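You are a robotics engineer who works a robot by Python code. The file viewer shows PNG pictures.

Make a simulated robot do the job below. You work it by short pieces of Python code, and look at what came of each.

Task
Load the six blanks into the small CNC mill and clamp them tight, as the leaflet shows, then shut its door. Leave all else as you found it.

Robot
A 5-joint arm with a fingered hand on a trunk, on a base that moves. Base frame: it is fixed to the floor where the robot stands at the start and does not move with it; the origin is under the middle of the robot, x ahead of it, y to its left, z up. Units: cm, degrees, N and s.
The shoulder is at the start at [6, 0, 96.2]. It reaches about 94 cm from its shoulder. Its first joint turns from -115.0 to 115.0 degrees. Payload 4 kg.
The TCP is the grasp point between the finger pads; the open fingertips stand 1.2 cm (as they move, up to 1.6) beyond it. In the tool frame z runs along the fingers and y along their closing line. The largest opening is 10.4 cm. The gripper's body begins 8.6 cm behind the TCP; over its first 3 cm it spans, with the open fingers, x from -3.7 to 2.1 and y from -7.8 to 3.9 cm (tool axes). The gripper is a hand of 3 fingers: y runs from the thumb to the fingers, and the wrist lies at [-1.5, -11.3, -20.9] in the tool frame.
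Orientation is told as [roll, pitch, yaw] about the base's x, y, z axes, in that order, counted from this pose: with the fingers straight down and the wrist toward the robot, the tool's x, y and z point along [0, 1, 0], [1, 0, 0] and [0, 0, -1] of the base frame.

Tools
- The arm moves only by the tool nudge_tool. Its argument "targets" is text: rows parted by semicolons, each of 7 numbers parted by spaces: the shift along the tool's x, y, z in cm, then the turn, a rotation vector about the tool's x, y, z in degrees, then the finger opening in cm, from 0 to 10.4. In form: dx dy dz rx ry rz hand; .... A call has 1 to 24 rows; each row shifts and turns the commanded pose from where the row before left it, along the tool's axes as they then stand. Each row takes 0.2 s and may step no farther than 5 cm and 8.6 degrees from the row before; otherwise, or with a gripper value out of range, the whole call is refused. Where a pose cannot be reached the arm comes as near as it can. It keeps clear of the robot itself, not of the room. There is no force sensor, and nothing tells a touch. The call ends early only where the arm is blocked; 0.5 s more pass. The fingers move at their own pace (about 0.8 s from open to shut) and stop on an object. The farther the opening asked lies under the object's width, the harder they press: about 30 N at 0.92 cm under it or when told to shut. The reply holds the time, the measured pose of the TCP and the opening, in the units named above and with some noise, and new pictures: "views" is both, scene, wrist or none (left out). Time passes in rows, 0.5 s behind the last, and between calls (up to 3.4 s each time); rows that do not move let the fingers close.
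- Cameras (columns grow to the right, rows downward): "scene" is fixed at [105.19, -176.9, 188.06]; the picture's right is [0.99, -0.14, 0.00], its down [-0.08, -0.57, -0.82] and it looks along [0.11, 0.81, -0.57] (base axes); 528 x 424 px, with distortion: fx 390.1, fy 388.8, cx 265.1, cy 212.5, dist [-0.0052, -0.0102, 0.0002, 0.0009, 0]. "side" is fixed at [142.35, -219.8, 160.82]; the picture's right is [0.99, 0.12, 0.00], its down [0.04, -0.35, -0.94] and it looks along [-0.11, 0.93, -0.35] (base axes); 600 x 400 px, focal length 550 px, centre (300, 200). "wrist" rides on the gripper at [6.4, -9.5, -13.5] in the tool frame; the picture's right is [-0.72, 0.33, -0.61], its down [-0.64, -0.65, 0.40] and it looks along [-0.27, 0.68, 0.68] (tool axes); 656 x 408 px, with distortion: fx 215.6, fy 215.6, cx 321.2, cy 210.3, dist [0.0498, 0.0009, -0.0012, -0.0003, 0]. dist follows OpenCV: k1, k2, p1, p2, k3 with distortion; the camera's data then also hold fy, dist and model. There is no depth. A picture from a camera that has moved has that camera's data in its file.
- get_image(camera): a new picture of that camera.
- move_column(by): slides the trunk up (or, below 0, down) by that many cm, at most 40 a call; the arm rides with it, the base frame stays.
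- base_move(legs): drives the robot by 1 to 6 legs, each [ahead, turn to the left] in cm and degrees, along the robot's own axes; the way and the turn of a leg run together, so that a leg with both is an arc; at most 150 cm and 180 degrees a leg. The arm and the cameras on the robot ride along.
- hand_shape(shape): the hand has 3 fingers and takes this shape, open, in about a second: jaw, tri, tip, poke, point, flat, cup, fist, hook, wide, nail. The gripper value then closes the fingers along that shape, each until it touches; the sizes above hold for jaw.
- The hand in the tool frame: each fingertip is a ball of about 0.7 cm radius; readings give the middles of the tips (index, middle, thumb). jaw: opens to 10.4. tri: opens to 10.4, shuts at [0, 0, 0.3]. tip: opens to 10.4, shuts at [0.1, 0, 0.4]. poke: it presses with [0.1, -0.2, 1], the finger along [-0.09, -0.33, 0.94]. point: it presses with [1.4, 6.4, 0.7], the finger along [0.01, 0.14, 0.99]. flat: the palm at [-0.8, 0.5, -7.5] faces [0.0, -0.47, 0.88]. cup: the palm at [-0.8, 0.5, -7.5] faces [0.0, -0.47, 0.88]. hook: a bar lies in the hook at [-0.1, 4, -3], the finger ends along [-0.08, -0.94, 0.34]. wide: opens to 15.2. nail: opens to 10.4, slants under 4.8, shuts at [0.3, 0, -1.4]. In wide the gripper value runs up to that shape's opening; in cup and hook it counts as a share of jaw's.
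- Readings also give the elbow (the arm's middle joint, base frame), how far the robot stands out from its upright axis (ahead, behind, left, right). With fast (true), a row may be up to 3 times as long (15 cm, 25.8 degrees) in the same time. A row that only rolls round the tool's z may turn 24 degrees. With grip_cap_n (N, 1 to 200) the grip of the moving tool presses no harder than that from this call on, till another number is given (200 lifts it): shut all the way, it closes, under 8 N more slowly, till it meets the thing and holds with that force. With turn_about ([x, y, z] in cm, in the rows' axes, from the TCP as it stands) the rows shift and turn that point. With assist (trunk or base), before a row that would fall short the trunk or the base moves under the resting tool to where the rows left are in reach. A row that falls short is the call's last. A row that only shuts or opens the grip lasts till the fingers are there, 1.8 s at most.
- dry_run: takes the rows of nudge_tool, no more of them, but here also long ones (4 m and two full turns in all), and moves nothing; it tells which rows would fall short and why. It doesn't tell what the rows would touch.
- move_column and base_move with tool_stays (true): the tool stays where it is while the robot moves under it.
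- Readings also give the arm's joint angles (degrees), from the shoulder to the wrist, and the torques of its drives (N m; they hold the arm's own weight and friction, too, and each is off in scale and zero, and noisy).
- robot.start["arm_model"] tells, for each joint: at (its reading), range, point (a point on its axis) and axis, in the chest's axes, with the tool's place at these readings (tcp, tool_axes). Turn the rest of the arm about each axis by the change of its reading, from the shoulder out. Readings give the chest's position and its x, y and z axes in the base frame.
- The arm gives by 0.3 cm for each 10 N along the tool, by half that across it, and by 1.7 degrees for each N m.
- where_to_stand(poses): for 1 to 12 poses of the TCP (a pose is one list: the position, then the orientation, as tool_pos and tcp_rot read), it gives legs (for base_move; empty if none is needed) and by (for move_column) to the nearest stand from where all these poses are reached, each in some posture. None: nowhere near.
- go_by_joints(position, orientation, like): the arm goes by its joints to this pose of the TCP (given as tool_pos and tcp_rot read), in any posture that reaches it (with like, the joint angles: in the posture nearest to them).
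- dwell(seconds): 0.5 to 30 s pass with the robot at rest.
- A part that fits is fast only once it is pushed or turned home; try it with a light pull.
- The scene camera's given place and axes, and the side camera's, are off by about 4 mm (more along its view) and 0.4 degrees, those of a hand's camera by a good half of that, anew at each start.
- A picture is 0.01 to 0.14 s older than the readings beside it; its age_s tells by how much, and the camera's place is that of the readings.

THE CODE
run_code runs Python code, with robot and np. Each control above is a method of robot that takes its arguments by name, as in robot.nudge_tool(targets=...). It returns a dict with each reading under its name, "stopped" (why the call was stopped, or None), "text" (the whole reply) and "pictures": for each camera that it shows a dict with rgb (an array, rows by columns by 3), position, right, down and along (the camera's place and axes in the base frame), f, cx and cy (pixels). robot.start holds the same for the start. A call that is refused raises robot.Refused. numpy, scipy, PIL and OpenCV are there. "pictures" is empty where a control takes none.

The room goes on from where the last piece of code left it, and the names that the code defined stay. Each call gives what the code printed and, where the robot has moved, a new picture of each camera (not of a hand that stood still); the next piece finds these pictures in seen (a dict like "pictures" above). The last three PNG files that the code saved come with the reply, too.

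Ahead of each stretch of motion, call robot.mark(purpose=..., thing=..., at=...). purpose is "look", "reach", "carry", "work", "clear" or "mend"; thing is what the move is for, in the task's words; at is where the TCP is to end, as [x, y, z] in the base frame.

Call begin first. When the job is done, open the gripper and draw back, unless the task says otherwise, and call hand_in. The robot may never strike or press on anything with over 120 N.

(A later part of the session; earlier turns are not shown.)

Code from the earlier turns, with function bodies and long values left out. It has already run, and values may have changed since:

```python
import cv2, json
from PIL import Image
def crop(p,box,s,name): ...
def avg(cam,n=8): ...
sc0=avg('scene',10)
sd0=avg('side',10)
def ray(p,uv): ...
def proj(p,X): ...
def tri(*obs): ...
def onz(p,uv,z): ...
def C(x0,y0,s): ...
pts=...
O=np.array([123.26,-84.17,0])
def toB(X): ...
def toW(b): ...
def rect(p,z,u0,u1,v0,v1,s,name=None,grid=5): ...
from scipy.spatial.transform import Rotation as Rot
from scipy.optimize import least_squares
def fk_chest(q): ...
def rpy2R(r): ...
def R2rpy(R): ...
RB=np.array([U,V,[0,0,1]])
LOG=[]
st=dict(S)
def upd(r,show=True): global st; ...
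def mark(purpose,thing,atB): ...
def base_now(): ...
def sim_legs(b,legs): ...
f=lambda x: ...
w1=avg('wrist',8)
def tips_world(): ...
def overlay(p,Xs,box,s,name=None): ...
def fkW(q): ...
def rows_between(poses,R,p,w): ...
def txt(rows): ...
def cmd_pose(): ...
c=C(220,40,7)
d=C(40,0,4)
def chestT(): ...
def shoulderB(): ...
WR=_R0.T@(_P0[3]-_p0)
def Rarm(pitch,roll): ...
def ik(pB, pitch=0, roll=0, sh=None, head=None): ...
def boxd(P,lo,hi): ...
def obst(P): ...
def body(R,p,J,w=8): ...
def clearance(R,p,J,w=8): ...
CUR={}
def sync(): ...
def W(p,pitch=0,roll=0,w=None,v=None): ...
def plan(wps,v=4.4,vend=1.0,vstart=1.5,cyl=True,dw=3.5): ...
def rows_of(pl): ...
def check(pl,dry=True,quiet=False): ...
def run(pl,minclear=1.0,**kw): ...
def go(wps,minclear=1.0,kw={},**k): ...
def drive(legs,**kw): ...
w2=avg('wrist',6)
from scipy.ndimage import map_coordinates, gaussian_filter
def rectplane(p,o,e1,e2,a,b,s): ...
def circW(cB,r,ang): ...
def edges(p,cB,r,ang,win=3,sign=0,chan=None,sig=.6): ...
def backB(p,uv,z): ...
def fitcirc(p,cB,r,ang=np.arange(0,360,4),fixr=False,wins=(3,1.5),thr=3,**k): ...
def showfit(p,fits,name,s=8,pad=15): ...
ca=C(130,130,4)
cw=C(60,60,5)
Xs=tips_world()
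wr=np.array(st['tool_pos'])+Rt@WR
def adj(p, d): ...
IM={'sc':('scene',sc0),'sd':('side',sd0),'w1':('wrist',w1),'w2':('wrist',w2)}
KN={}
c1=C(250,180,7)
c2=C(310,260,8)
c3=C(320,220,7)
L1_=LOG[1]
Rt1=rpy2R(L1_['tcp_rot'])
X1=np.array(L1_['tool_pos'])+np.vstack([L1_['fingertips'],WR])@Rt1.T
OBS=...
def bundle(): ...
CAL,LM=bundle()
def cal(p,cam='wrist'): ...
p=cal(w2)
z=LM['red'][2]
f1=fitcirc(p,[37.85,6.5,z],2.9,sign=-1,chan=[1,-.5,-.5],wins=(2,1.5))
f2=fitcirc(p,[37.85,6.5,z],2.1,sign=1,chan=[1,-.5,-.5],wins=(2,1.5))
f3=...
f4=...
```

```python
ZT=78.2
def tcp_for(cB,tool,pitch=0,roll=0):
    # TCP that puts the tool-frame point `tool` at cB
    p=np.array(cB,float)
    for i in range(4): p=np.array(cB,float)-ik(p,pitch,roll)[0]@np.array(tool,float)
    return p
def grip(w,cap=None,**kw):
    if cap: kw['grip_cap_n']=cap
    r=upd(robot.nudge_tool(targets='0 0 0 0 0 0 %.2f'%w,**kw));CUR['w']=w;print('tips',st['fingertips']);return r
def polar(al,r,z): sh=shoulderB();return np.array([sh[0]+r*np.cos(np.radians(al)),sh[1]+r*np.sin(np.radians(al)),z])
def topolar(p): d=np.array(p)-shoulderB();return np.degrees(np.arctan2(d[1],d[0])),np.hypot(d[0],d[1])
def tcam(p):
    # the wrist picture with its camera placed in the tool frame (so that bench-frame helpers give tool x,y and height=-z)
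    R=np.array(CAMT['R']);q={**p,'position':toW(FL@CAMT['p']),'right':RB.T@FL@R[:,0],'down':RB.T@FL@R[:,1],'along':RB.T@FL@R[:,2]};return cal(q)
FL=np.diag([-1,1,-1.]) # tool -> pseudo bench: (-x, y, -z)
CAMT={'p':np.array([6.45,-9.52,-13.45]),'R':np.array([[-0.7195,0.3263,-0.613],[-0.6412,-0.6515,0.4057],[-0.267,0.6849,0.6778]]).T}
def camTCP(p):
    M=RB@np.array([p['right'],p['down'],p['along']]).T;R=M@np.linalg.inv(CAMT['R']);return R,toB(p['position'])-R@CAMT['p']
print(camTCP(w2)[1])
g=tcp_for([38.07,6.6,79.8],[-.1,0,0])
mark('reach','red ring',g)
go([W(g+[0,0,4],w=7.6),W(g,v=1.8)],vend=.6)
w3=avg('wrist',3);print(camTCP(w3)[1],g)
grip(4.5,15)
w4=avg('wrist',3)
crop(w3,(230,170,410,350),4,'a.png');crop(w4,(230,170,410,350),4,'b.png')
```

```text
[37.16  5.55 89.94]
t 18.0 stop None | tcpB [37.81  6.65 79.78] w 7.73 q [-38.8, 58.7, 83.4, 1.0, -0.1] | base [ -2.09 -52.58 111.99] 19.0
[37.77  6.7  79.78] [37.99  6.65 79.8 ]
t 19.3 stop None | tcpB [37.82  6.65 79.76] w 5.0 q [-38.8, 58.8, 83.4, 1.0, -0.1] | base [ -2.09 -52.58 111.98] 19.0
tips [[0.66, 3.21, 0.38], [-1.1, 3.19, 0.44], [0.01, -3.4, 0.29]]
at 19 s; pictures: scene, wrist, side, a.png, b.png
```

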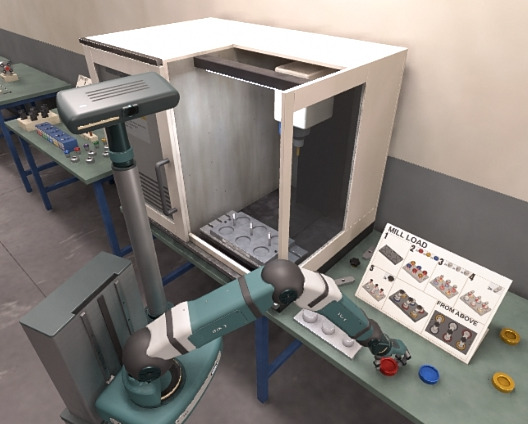

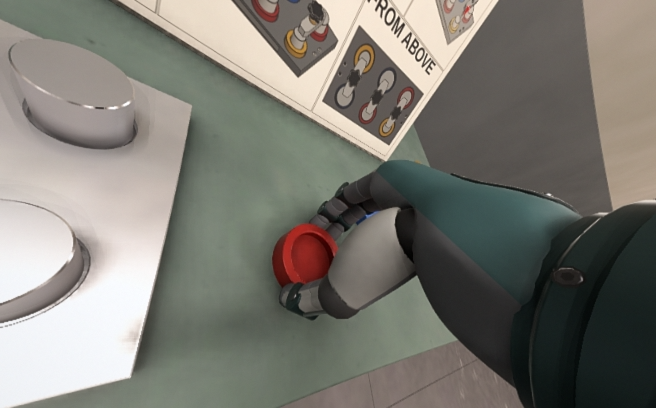

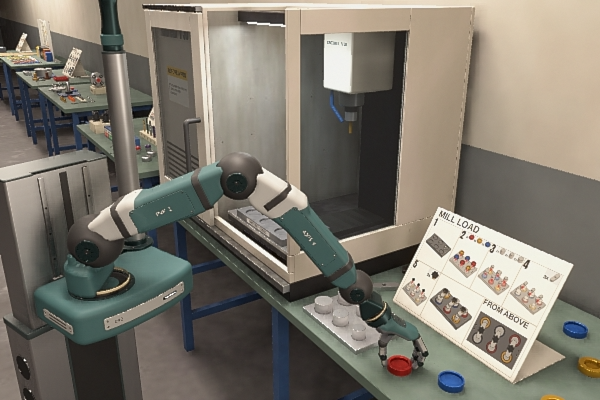

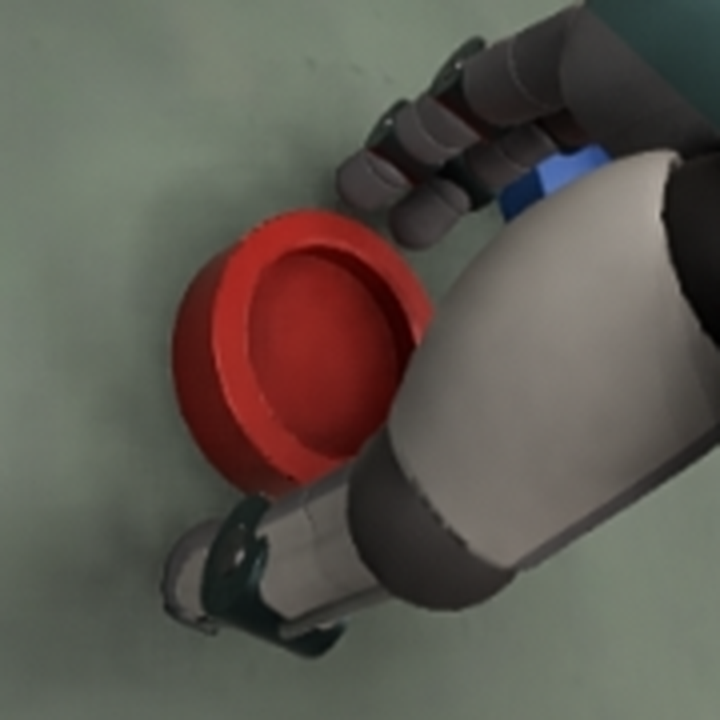

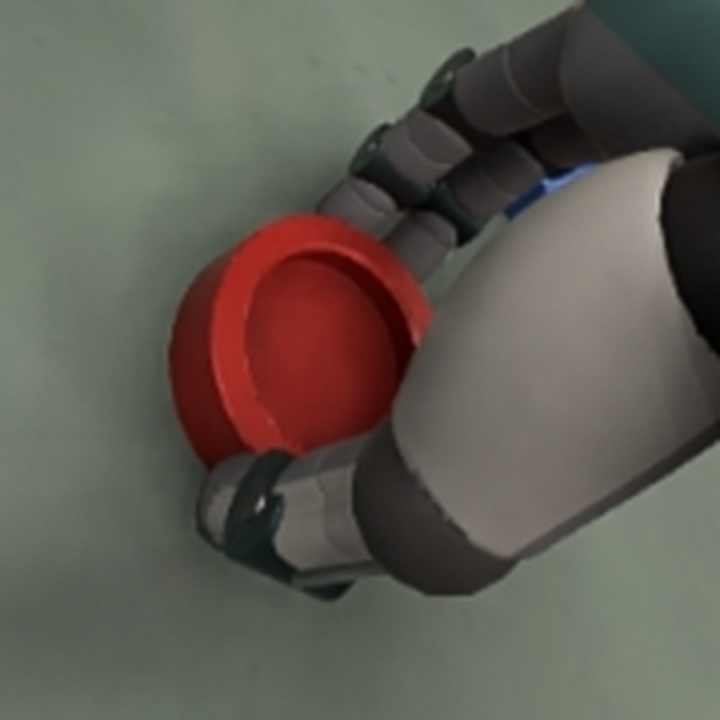

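```python
RC=dict(sign=-1,chan=[1,-.5,-.5],wins=(3,1.5))
for z in (79.6,79.8,80.0,80.2):
    a2_=fitcirc(cal(w2),[38.07-(z-79.77)*.53,6.6-(z-79.77)*.2,z],2.9,**RC);a3=fitcirc(cal(w3),[38.05-(z-79.77)*.8,6.6-(z-79.77)*.35,z],2.9,ang=np.arange(20,215,3),**RC)
    print(z,a2_[:3],a3[:3])
showfit(cal(w3),[a3],'a.png',8)
a4=fitcirc(tcam(w4),[.1,0,0],2.9,ang=np.arange(50,240,3),**RC);print(a4[:3])
```

```text
79.6 (array([38.15,  6.64, 79.6 ]), np.float64(2.9210418549234705), np.float64(0.001919139766718203)) (array([38.1 ,  6.64, 79.6 ]), np.float64(2.9147115562994537), np.float64(0.00812464137250224))
79.8 (array([38.05,  6.6 , 79.8 ]), np.float64(2.8961922873248893), np.float64(0.00996190443257694)) (array([37.95,  6.57, 79.8 ]), np.float64(2.87169690561788), np.float64(0.007626064853130998))
80.0 (array([37.95,  6.55, 80.  ]), np.float64(2.871410131879976), np.float64(0.002056605874487083)) (array([37.79,  6.51, 80.  ]), np.float64(2.8281806811661694), np.float64(0.007823367363569922))
80.2 (array([37.86,  6.5 , 80.2 ]), np.float64(2.8465905351265355), np.float64(0.002042582354035982)) (array([37.63,  6.44, 80.2 ]), np.float64(2.786700519427311), np.float64(0.007495378212187598))
(array([ 0.27, -0.11,  0.  ]), np.float64(2.8852884960851997), np.float64(0.006678577729354096))
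at 19 s; pictures: a.png
```

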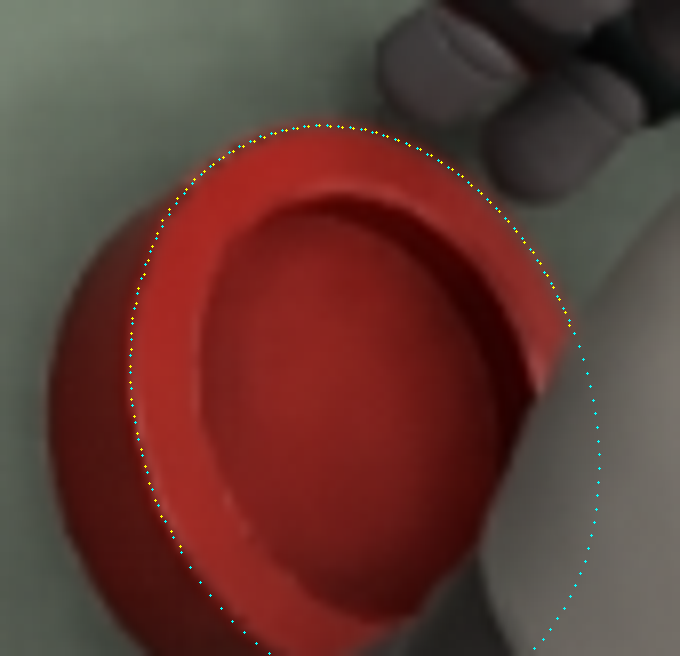

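```python
ZT=78.05
mark('carry','red ring',[-17,13,104])
p0=CUR['p'].copy()
go([W(p0+[0,0,2.5],v=1.5),W(polar(60,60,90)),W(polar(66,37.5,105))],vend=1.5,vstart=.6)
w5=avg('wrist',2);a5=fitcirc(tcam(w5),[.27,-.1,-.12],2.9,ang=np.arange(50,240,3),**RC);print(a5[:3],st['width'])
assert abs(a5[1]-2.9)<.1 and a5[2]<.03
drive([[0,20]])
print(shoulderB(),topolar([-18.3,17.6,0]),topolar(CUR['p']))
pl=plan([W(polar(102,38,105)),W(polar(107,48,104.5)),W(polar(107.3,65,104))]);check(pl)
run(pl)
w6=avg('wrist',8);crop(w6,(0,0,440,408),3,'a.png')
rect(cal(w6),92.7,-48,0,-2,26,28,'b.png')
```

```text
t 22.4 stop None | tcpB [ 18.49 -16.59 104.57] w 4.92 q [-44.9, -11.7, 142.7, 11.9, 0.3] | base [ -2.09 -52.58 111.98] 19.0
(array([ 0.28, -0.01, -0.12]), np.float64(2.8282719841525226), np.float64(0.012682089897914306)) 4.92
t 24.0 stop None | tcpB [  4.57 -11.63 104.67] w 4.94 q [-44.9, -11.6, 142.6, 12.0, 0.3] | base [ -2.07 -52.71 111.98] 39.7
[  2.45 -48.98 111.98] (np.float64(107.30892512987826), np.float64(69.74246469814196)) (np.float64(86.70400225233413), np.float64(37.457378945417126))
11 rows; q [-66. -12.  88.  12.   0.] [-48.  31. 142.  24.   0.] ok clear 2.6 ('right wall', 'fore', 10) every row is in reach
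t 26.6 stop None | tcpB [-16.91  12.98 103.75] w 4.92 q [-66.6, 31.5, 88.1, 23.4, 0.1] | base [ -2.07 -52.71 111.98] 39.6
at 27 s; pictures: scene, wrist, side, a.png, b.png
```

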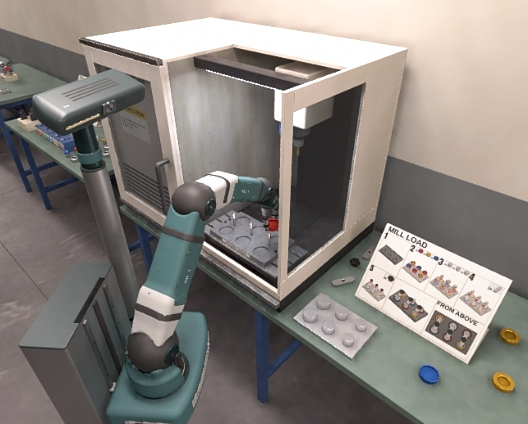

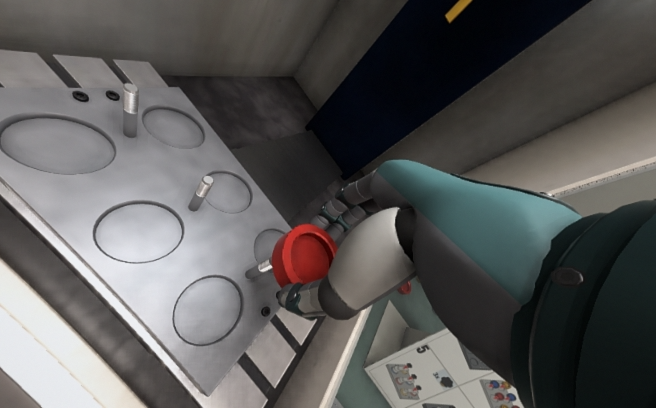

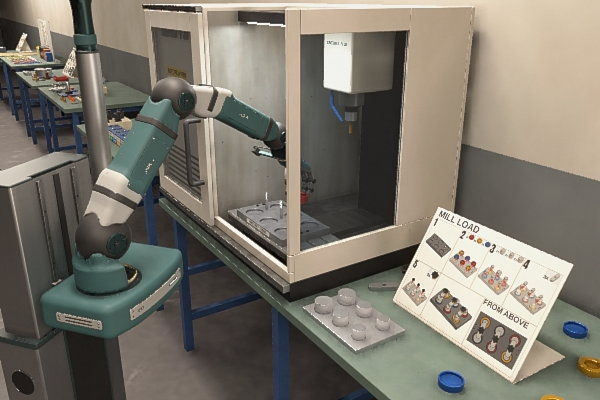

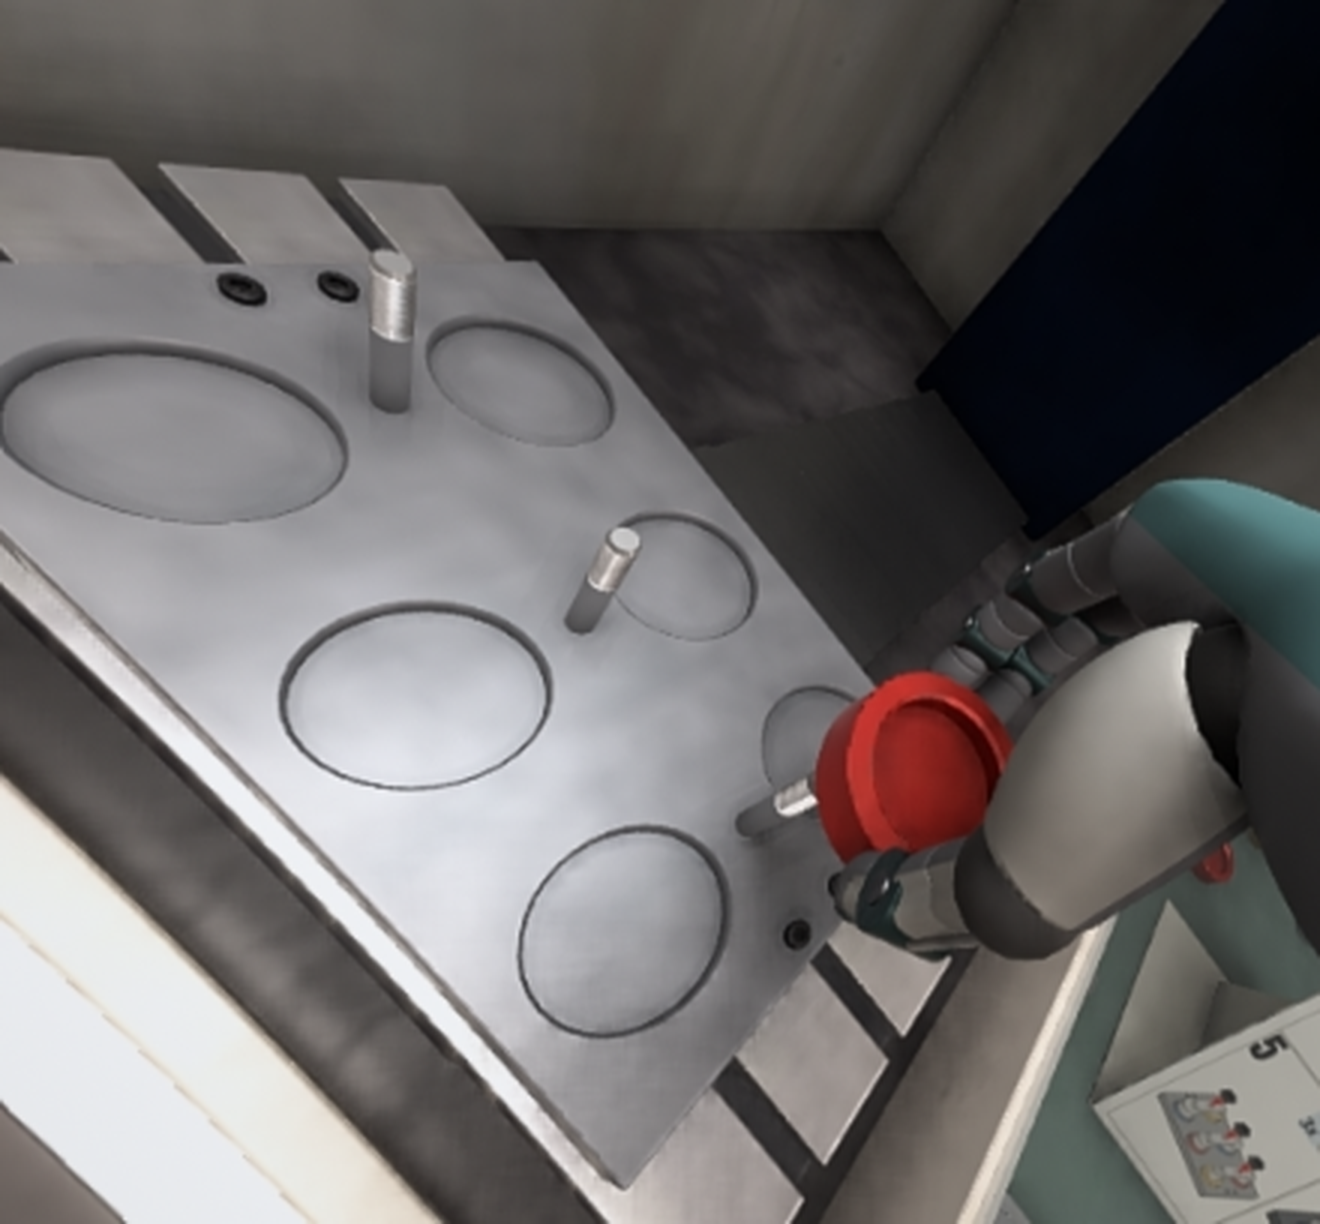

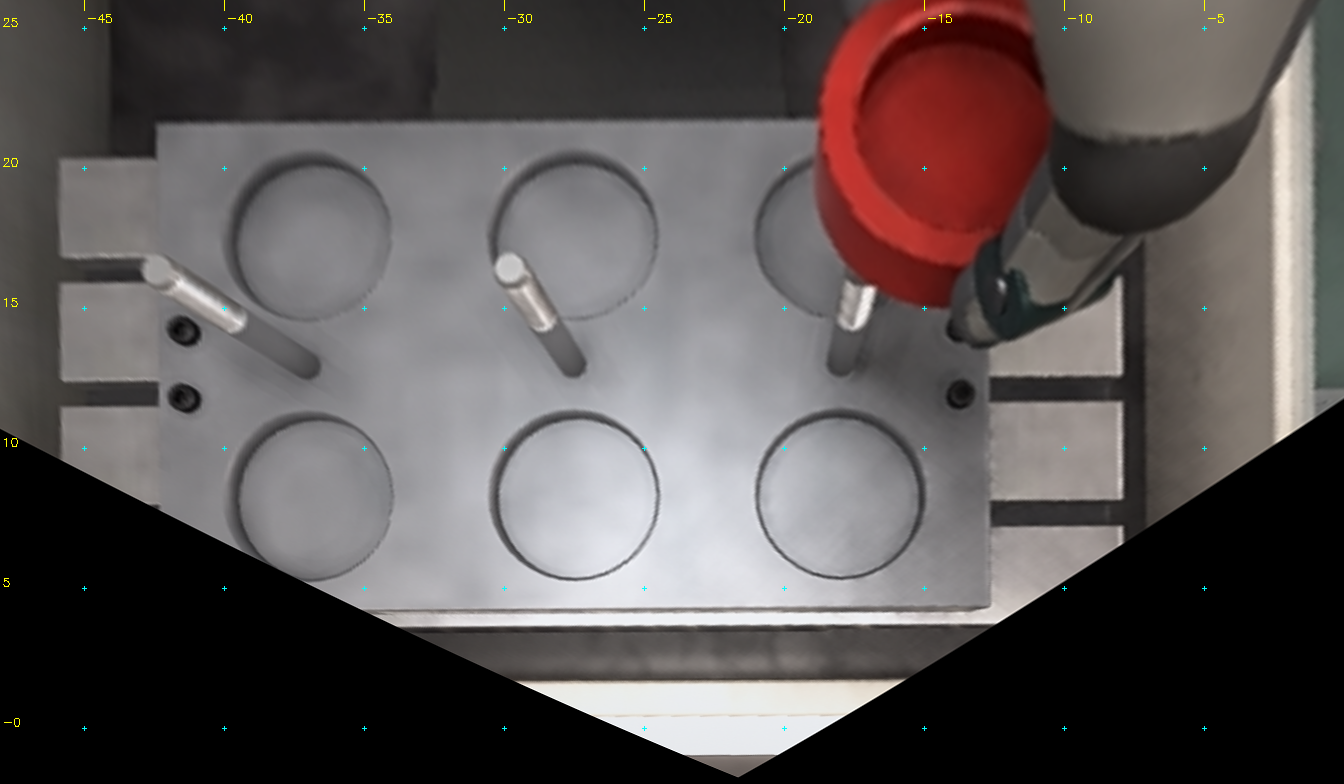

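```python
print(camTCP(w3)[1],camTCP(w4)[1],camTCP(w6)[1],CUR['p'])
def fit3d(p,cB,r,ang,wins=(3,1.5,1.2),thr=3,tilt=(0,0),**k):
    # circle of known radius with free centre and tilt
    x=np.r_[cB,tilt].astype(float);img=gaussian_filter(p['rgb'].astype(float),(.6,.6,0));ang=np.radians(np.asarray(ang,float))
    def pts3(x,a,rr=r):
        Q=np.stack([rr*np.cos(a),rr*np.sin(a),0*a],1)@Rot.from_rotvec([x[3],x[4],0],degrees=True).as_matrix().T+x[:3];return proj(p,O+Q@RB)
    for win in wins:
        q=pts3(x,ang);t=pts3(x,ang+.01)-q;n=np.stack([t[:,1],-t[:,0]],1);n/=np.linalg.norm(n,axis=1)[:,None];n*=np.sign(((pts3(x,ang,r+.1)-q)*n).sum(1))[:,None]
        s=np.arange(-win-.5,win+.51,.1);xy=q[:,None]+s[None,:,None]*n[:,None]
        I=np.stack([map_coordinates(img[...,c],[xy[...,1],xy[...,0]],order=3,mode='nearest') for c in range(3)],-1);g=I[:,10:]-I[:,:-10]
        g=np.linalg.norm(g,axis=2) if not k.get('sign') else k['sign']*(g@np.array(k.get('chan',[1/3]*3),float))
        i=g.argmax(1);uv=q+s[5:-5][i][:,None]*n;m=(g.max(1)>thr)&(i>0)&(i<g.shape[1]-1);x0=x.copy()
        sol=least_squares(lambda d:np.r_[((pts3(x0+d,ang)-uv)*n).sum(1)[m],(x0+d)[3:]*k.get('tw',.02)],np.zeros(5),loss='soft_l1',f_scale=.2,x_scale=[.1,.1,.1,1,1]);x=x0+sol.x
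    return x,np.median(np.abs(sol.fun)),uv[m]
R3=dict(sign=-1,chan=[1,-.5,-.5])
for w in (w4,w5,w6): print(fit3d(tcam(w),[.3,-.1,-.12],2.9,np.arange(45,240,3),**R3)[:2])
IM['w6']=('wrist',w6);c6=C(0,0,3)
OBS+=[('w6','stud1top',c6(393,265),1),('w6','stud2top',c6(624,541),1),('w6','stud1base',c6(390,400),1),('w6','stud2base',c6(581,622),1)]
p=cal(w6);ZP=92.6
PK={}
for k,(u,v) in {'FL':(-37,8.3),'FM':(-27.5,8.3),'FR':(-18,8.3),'BL':(-37,17.6),'BM':(-27.5,17.6)}.items():
    PK[k]=fitcirc(p,[u,v,ZP],3.03,sign=1,wins=(2,1.2),thr=1.5);print(k,PK[k][:3])
showfit(p,list(PK.values()),'a.png',4,pad=2)
ps=cal(sc0,'scene');pd=cal(sd0,'side')
for z in (92.3,92.6,92.9):
    print(z,[fitcirc(q,[u,8.3,z],3.03,sign=1,wins=(1.5,1),thr=1.5,fixr=True,ang=np.arange(60,220,5))[0][:2] for q in (ps,pd) for u in (-37.2,-27.6)])
Image.fromarray(np.vstack([rect(ps,ZP,-44,-10,3,23,30),rect(p,ZP,-44,-10,3,23,30)])).save('b.png')
```

```text
[37.77  6.7  79.78] [37.79  6.7  79.75] [-17.    13.07 103.85] [-16.88  13.08 104.  ]
(array([ 0.27, -0.14,  0.02, -0.22,  0.36]), np.float64(0.09622541782995579))
(array([ 0.38,  0.04, -0.27,  0.44,  1.97]), np.float64(0.10066540571685872))
(array([ 0.27, -0.17,  0.01, -0.6 ,  0.57]), np.float64(0.09302871179301353))
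FL (array([-37.05,   8.28,  92.6 ]), np.float64(3.0500409528764214), np.float64(0.009393242685477254))
FM (array([-27.52,   8.33,  92.6 ]), np.float64(3.0606215673719603), np.float64(0.008621181217806306))
FR (array([-18.  ,   8.37,  92.6 ]), np.float64(3.058584384317817), np.float64(0.007703877731713327))
BL (array([-37.09,  17.59,  92.6 ]), np.float64(3.0234942756256338), np.float64(0.023563080415158533))
BM (array([-27.5 ,  17.61,  92.6 ]), np.float64(3.0170611622403234), np.float64(0.014263268362771475))
92.3 [array([-37.71,   8.51]), array([-28.08,   8.56]), array([-37.7,   8.4]), array([-28.23,   8.43])]
92.6 [array([-37.4 ,   8.24]), array([-27.82,   8.29]), array([-37.06,   8.03]), array([-27.58,   8.06])]
92.9 [array([-37.13,   7.97]), array([-27.54,   8.02]), array([-36.39,   7.67]), array([-26.93,   7.7 ])]
at 27 s; pictures: a.png, b.png
```

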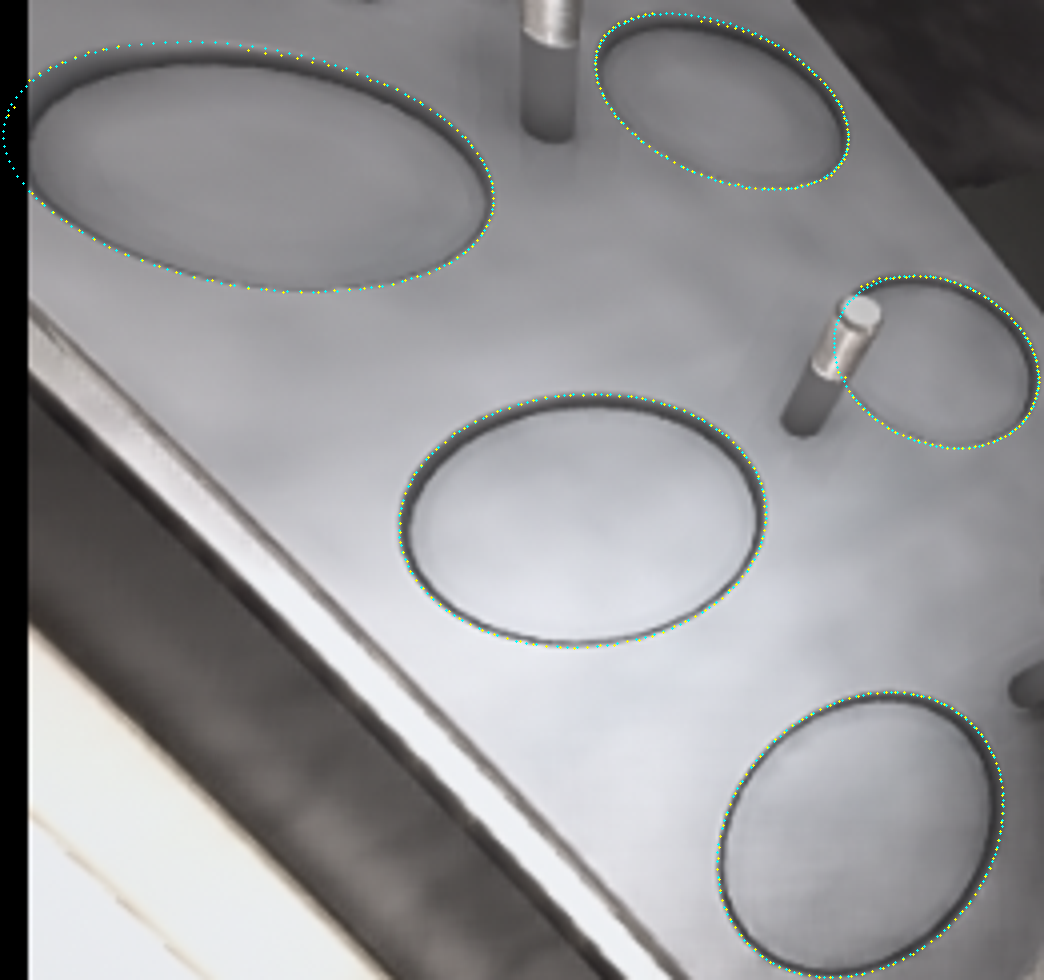

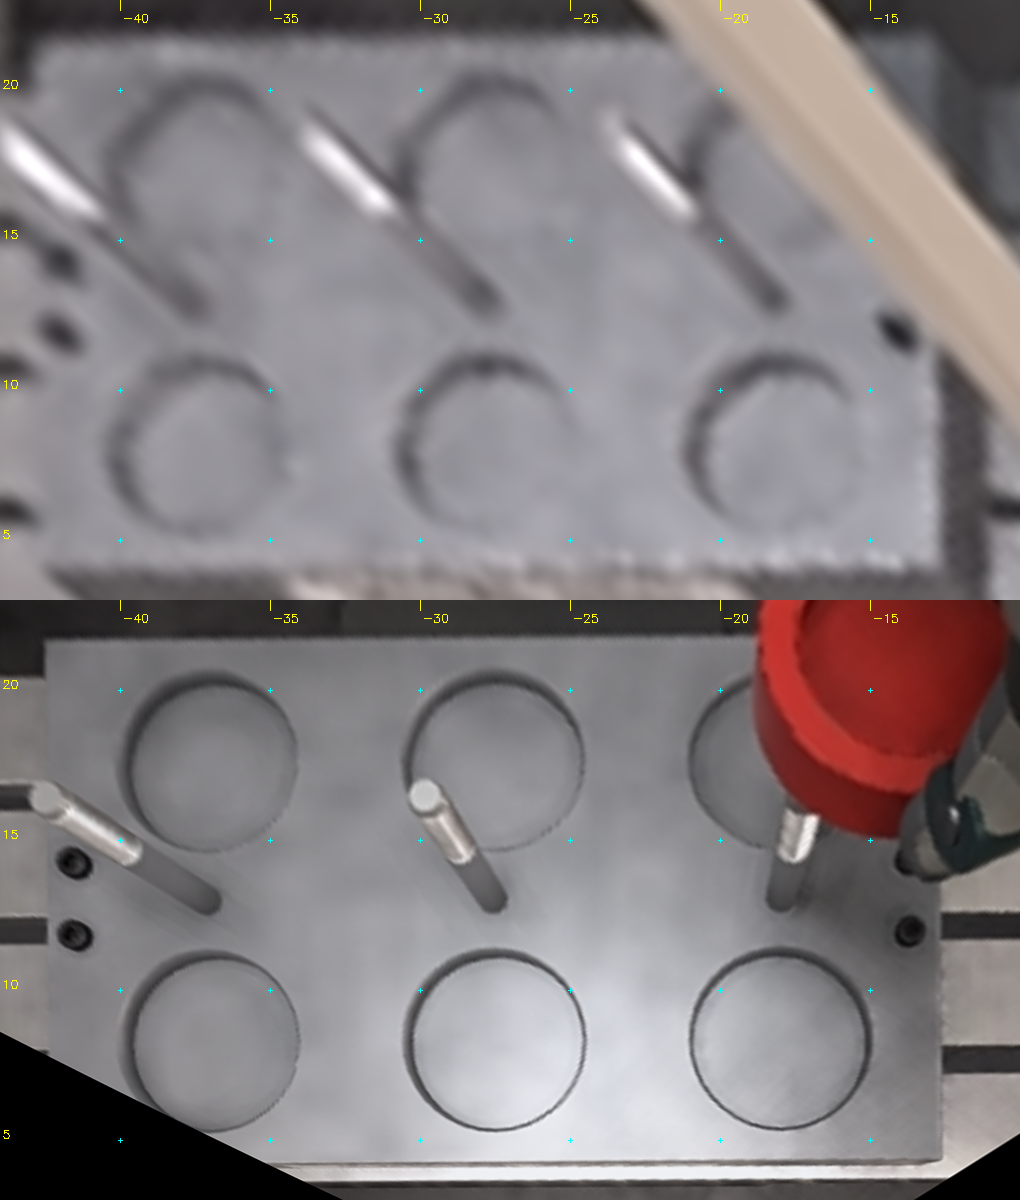

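```python
sd6=avg('side',4);sc6=avg('scene',4)
T=lambda w,uv,z:FL@backB(tcam(w),[uv],-z)[0]
for z in (-1.3,-1.6,-1.9): print('IP cap open',T(w1,(285.3,313.3),z),'8.4',T(w2,c1(258,925),z),'closed',T(w4,(295,295),z))
crop(w6,(250,230,380,340),9,'a.png');crop(sd6,(235,105,335,225),9,'b.png');crop(sc6,(230,160,300,250),11,'c.png')
```

```text
IP cap open [ 0.69 -5.23 -1.3 ] 8.4 [ 0.67 -5.12 -1.3 ] closed [ 0.59 -4.05 -1.3 ]
IP cap open [ 0.83 -5.33 -1.6 ] 8.4 [ 0.81 -5.22 -1.6 ] closed [ 0.74 -4.18 -1.6 ]
IP cap open [ 0.97 -5.43 -1.9 ] 8.4 [ 0.96 -5.33 -1.9 ] closed [ 0.88 -4.31 -1.9 ]
at 27 s; pictures: a.png, b.png, c.png
```

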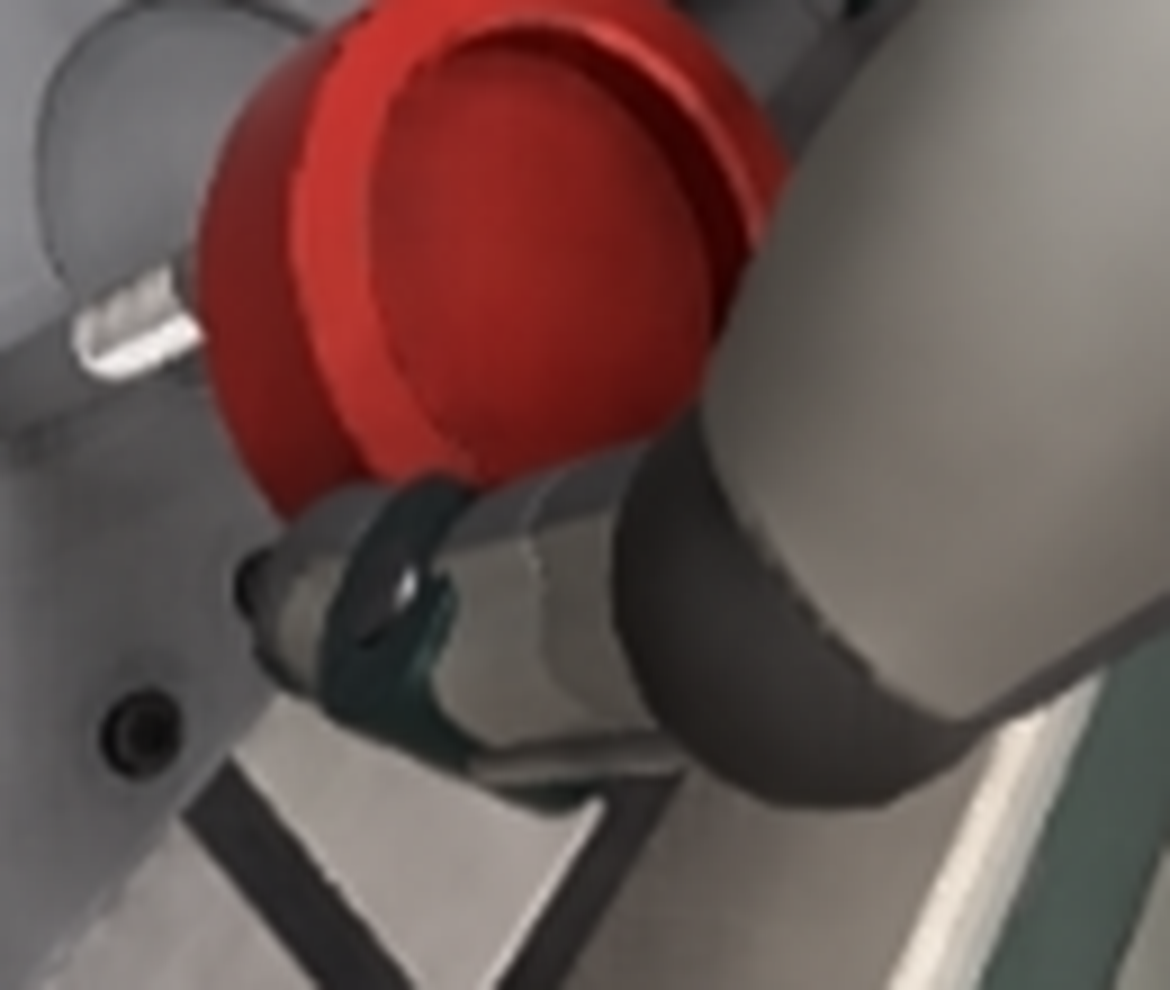

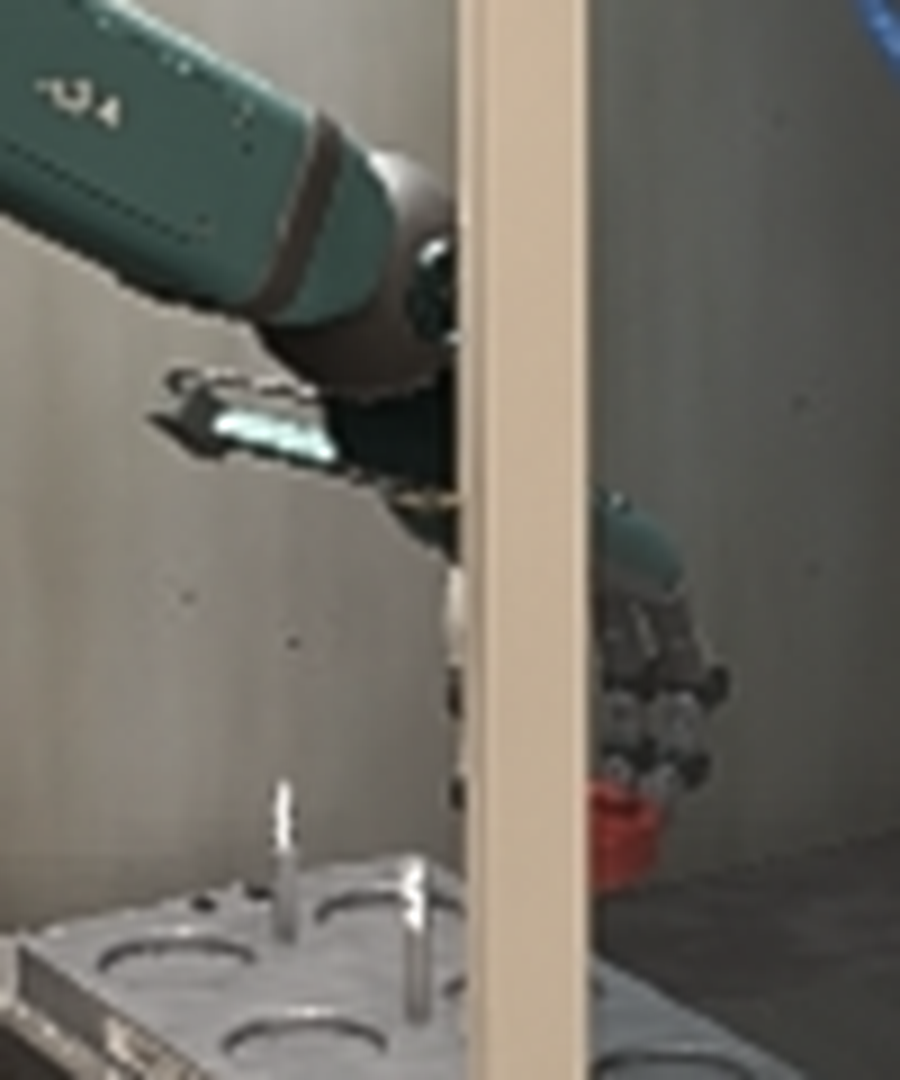

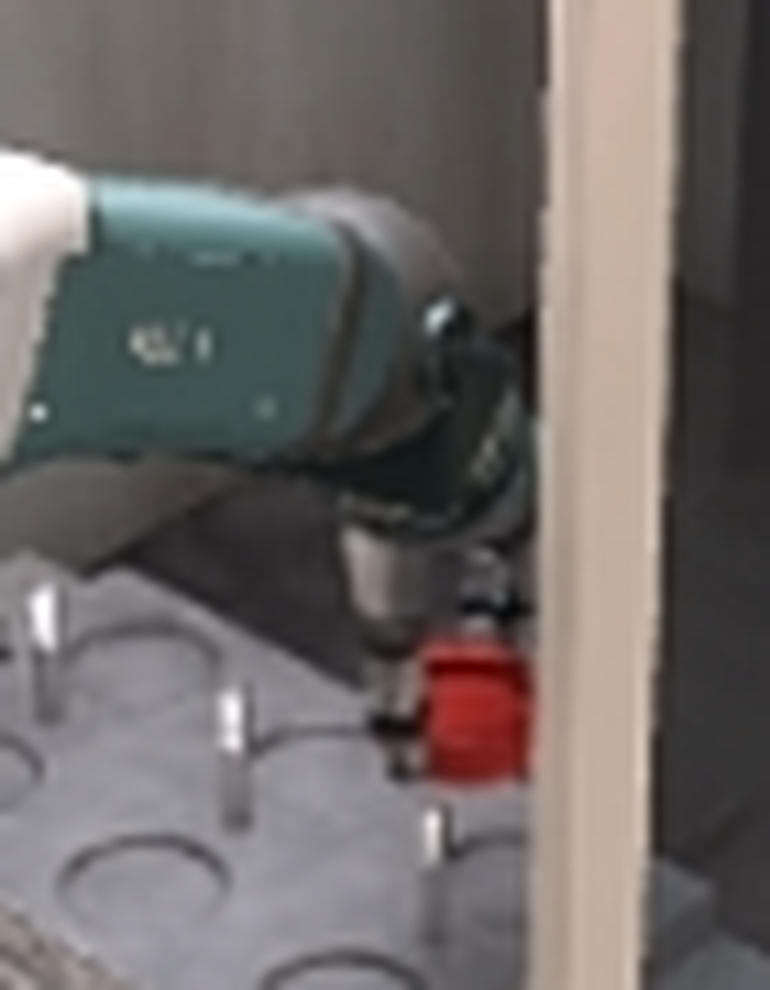

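```python
ZP=92.4
PKc={k:fitcirc(p,[*PK[k][0][:2],ZP],3.05,sign=1,wins=(2,1.2),thr=1.5)[0] for k in PK};print(PKc)
IJ={'FL':(-1,-1),'FM':(0,-1),'FR':(1,-1),'BL':(-1,1),'BM':(0,1),'BR':(1,1),'SL':(-1,0),'SM':(0,0),'SR':(1,0)}
Am=np.array([[1,*IJ[k]] for k in PKc]);co=np.linalg.lstsq(Am,np.array([PKc[k] for k in PKc]),rcond=None)[0];print(co)
FX={k:np.array([1,*v])@co for k,v in IJ.items()}
h=np.radians(base_now()[2]);dv=11*np.array([np.cos(h),np.sin(h),0])
mark('carry','red ring',FX['FM']+[0,0,9.5])
go([W(FX['FM']+[0,0,9.7]-dv)],vend=1.5)
drive([[11,0]])
print(shoulderB(),topolar(FX['FM']),clearance(CUR['R'],CUR['p'],ik(CUR['p'])[2]))
w7=avg('wrist',6);crop(w7,(100,100,440,408),3.5,'a.png')
rect(cal(w7),ZP,-48,0,-2,26,28,'b.png')
```

```text
{'FL': array([-37.14,   8.34,  92.4 ]), 'FM': array([-27.57,   8.38,  92.4 ]), 'FR': array([-17.98,   8.42,  92.4 ]), 'BL': array([-37.22,  17.71,  92.4 ]), 'BM': array([-27.56,  17.74,  92.4 ])}
[[-27.58  13.06  92.4 ]
 [  9.6    0.04  -0.  ]
 [ -0.01   4.68   0.  ]]
t 28.6 stop None | tcpB [-36.21   1.4  102.02] w 4.92 q [-86.7, 30.5, 92.8, 19.8, 0.2] | base [ -2.07 -52.71 111.98] 39.6
t 29.9 stop None | tcpB [-27.7    8.26 102.13] w 4.92 q [-86.7, 30.5, 92.8, 19.9, 0.2] | base [  6.2  -45.87 111.97] 39.7
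[ 10.89 -42.06 111.97] (np.float64(127.31797450042427), np.float64(63.42934475637946)) (np.float64(7.9291601893068036), 'right wall', 'fore')
at 30 s; pictures: scene, wrist, side, a.png, b.png
```

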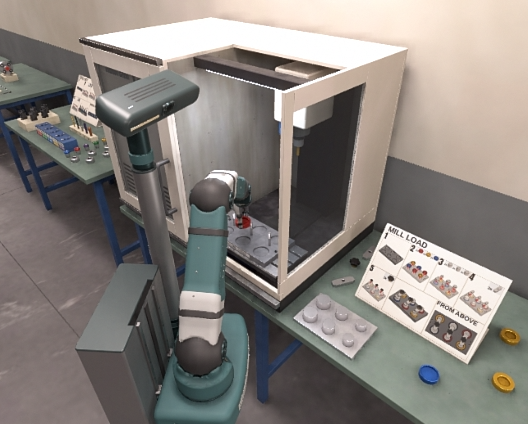

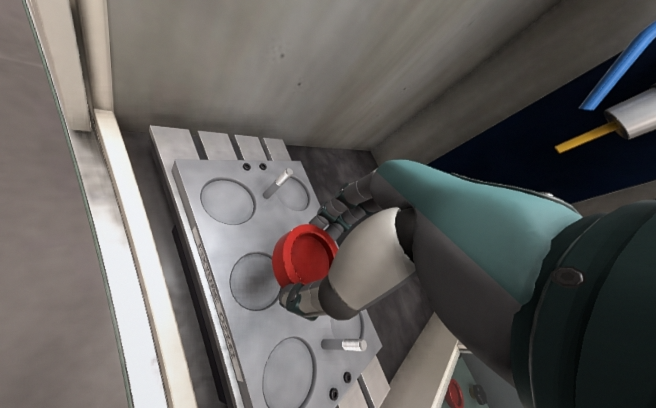

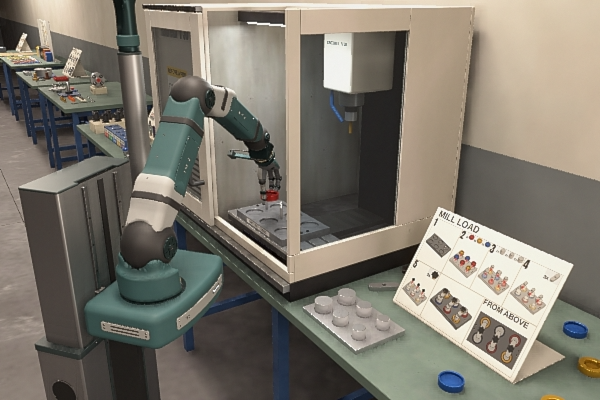

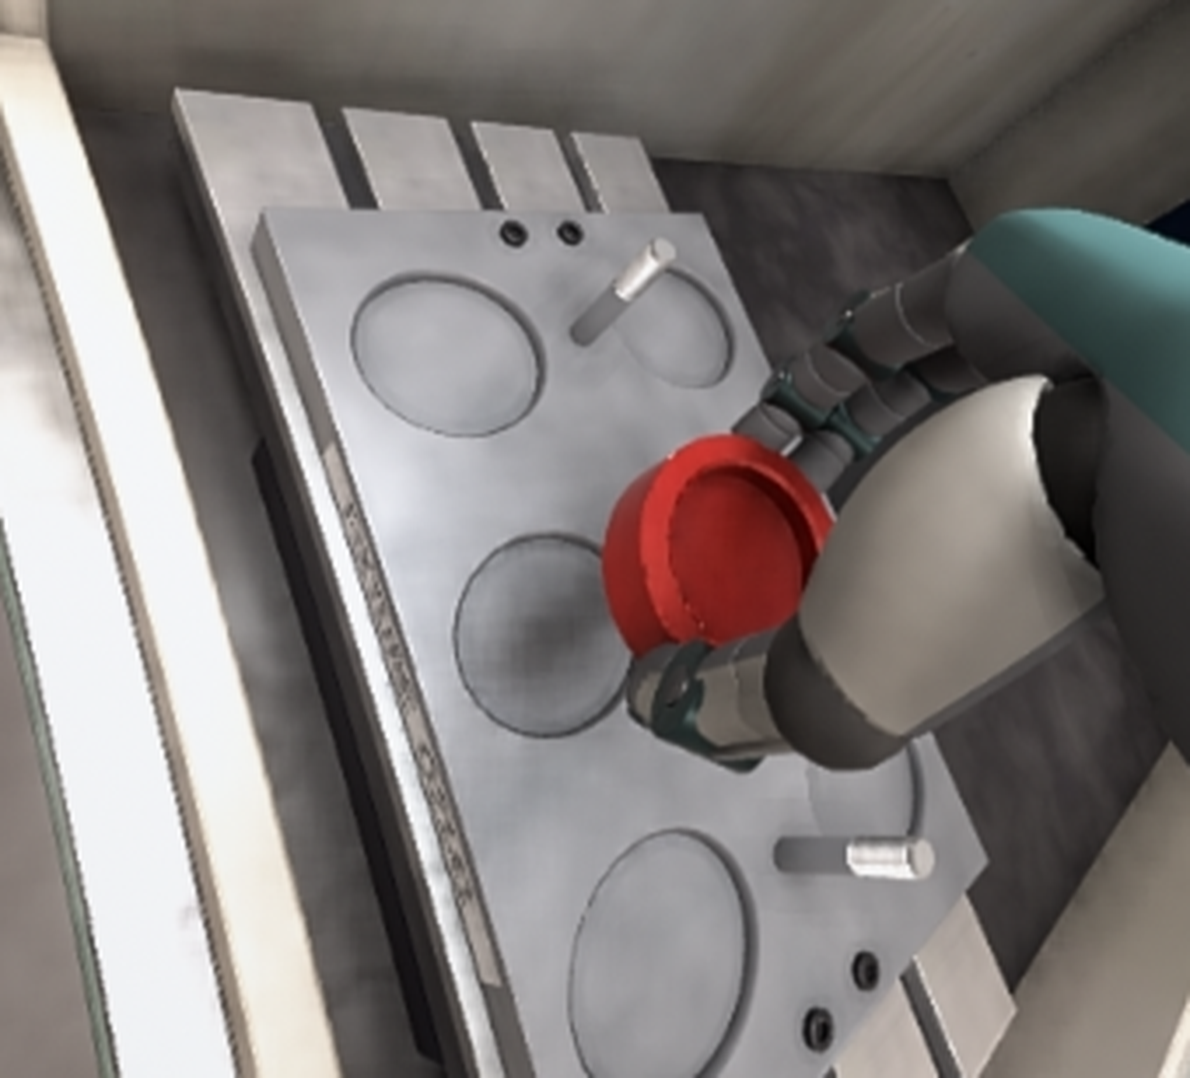

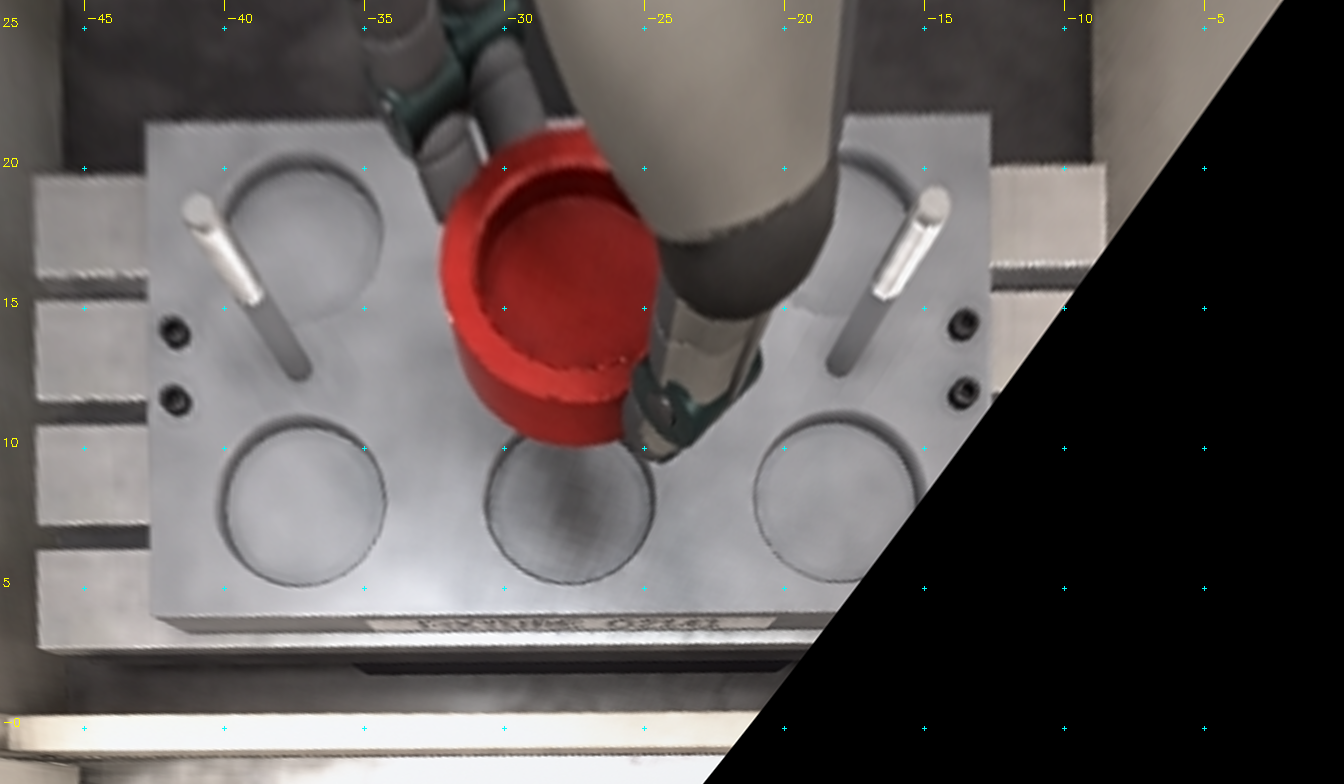

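```python
HANDPOLY=np.array([[258,335],[258,290],[268,280],[266,250],[280,222],[312,212],[316,195],[345,176],[385,154],[440,163],[656,190],[656,408],[505,408],[420,285],[345,326],[310,345],[268,358]],np.int32)
def handmask(poly=HANDPOLY): m=np.zeros((408,656),np.uint8);cv2.fillPoly(m,[poly],1);return m
def fitmodel(p,circles,x0=np.zeros(6),prior=(1,1,1,1,1,1),wins=(4,2,1.2),mask=None,thr=1.5,show=None,pivot=None,sigpx=.5):
    # circles: (centre, r, angles, sign, chan); rigid move of all about pivot
    img=gaussian_filter(p['rgb'].astype(float),(.6,.6,0));mask=handmask() if mask is None else mask
    Q=[];Tn=[];Nn=[];sg=[];ch=[]
    for c_,r,ang,s_,h_ in circles:
        a=np.radians(ang);e=np.stack([np.cos(a),np.sin(a),0*a],1);Q.append(c_+r*e);Tn.append(np.stack([-e[:,1],e[:,0],0*a],1));Nn.append(e);sg+=[s_]*len(a);ch+=[h_ if h_ is not None else [1/3]*3]*len(a)
    Q,Tn,Nn=map(np.vstack,(Q,Tn,Nn));sg=np.array(sg);ch=np.array(ch,float);pv=Q.mean(0) if pivot is None else pivot
    Tf=lambda x,Q:(Q-pv)@Rot.from_rotvec(x[3:],degrees=True).as_matrix().T+pv+x[:3]
    P=lambda x,Q:proj(p,O+Tf(x,Q)@RB);x=np.array(x0,float)
    for win in wins:
        q=P(x,Q);t=P(x,Q+.02*Tn)-q;n=np.stack([t[:,1],-t[:,0]],1);n/=np.linalg.norm(n,axis=1)[:,None];n*=np.sign(((P(x,Q+.05*Nn)-q)*n).sum(1))[:,None]
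        s=np.arange(-win-.5,win+.51,.1);xy=q[:,None]+s[None,:,None]*n[:,None]
        I=np.stack([map_coordinates(img[...,c],[xy[...,1],xy[...,0]],order=3,mode='nearest') for c in range(3)],-1);g=I[:,10:]-I[:,:-10]
        g=np.where(sg[:,None]==0,np.linalg.norm(g,axis=2),sg[:,None]*(g*ch[:,None]).sum(2));i=g.argmax(1);uv=q+s[5:-5][i][:,None]*n
        H,Wd=mask.shape;ins=(q[:,0]>4)&(q[:,0]<Wd-5)&(q[:,1]>4)&(q[:,1]<H-5);qi=np.clip(q.round().astype(int),0,[Wd-1,H-1])
        m=ins&(mask[qi[:,1],qi[:,0]]==0)&(g.max(1)>thr)&(i>0)&(i<g.shape[1]-1);xs=x.copy()
        sol=least_squares(lambda d:np.r_[((P(xs+d,Q[m])-uv[m])*n[m]).sum(1)/sigpx,(xs+d-x0)/np.array(prior)],np.zeros(6),loss='cauchy',f_scale=.8 if win<2.5 else 3);x=xs+sol.x
    if show:
        s=4;q=P(x,Q);box=np.r_[np.maximum(uv[m].min(0)-10,0),uv[m].max(0)+10].astype(int);s=min(8,int(1100/max(box[2]-box[0],box[3]-box[1])))
        im=np.array(Image.fromarray(p['rgb']).crop(tuple(box)).resize((int((box[2]-box[0])*s),int((box[3]-box[1])*s)),Image.BICUBIC))
        for a in q: cv2.circle(im,tuple(((a+.5-box[:2])*s).round().astype(int).tolist()),1,(0,255,255),-1)
        for a in uv[m]: cv2.circle(im,tuple(((a+.5-box[:2])*s).round().astype(int).tolist()),1,(255,255,0),-1)
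        Image.fromarray(im).save(show)
    return x,(lambda X:Tf(x,np.array(X,float))),(int(m.sum()),round(float(np.median(np.abs(sol.fun))*sigpx),2))
AN=np.arange(0,360,4.)
def pockets(keys): return [(FX[k],3.065,AN,1,None) for k in keys]
x6,T6,e=fitmodel(cal(w6),pockets(['FL','FM','FR','BL','BM','BR']),pivot=FX['SM']);print(x6,e)
x7,T7,e=fitmodel(cal(w7),pockets(['FL','FM','FR','BL','BM','BR']),pivot=FX['SM'],show='a.png');print(x7,e,T7(FX['FM']))
def held(w,r=2.9,z0=0,ang=np.arange(45,240,3),c0=(.27,-.15),**k):
    x,e,uv=fit3d(tcam(w),[*c0,z0],r,ang,**k);return FL@x[:3],x[3:],round(float(e),2)
print(held(w7,**R3),camTCP(w7)[1],CUR['p'],R2rpy(RB.T@camTCP(w7)[0]),st['tcp_rot'])
for k,uv in {'SL':(393,265),'SM':(624,541)}.items():
    o,dd=ray(cal(w6),c6(*uv));o=toB(o);dd=RB@dd;t=((FX[k]-o)[:2]@dd[:2])/(dd[:2]@dd[:2]);print(k,o+t*dd)
```

```text
[-0.   -0.02  0.04 -0.14 -0.07 -0.01] (445, 0.2)
[-0.12 -0.23  0.01 -0.07 -0.38  0.09] (267, 0.19) [-27.68   8.15  92.41]
(array([-0.43,  0.16,  0.43]), array([ 0.6 , -0.26]), 0.1) [-27.73   8.36 102.1 ] [-27.59   8.46 102.09] [-0.09  0.22 75.42] [0.1, 0.1, 75.5]
SL [-37.19  13.    98.5 ]
SM [-27.6   13.04  98.51]
at 30 s; pictures: a.png
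```

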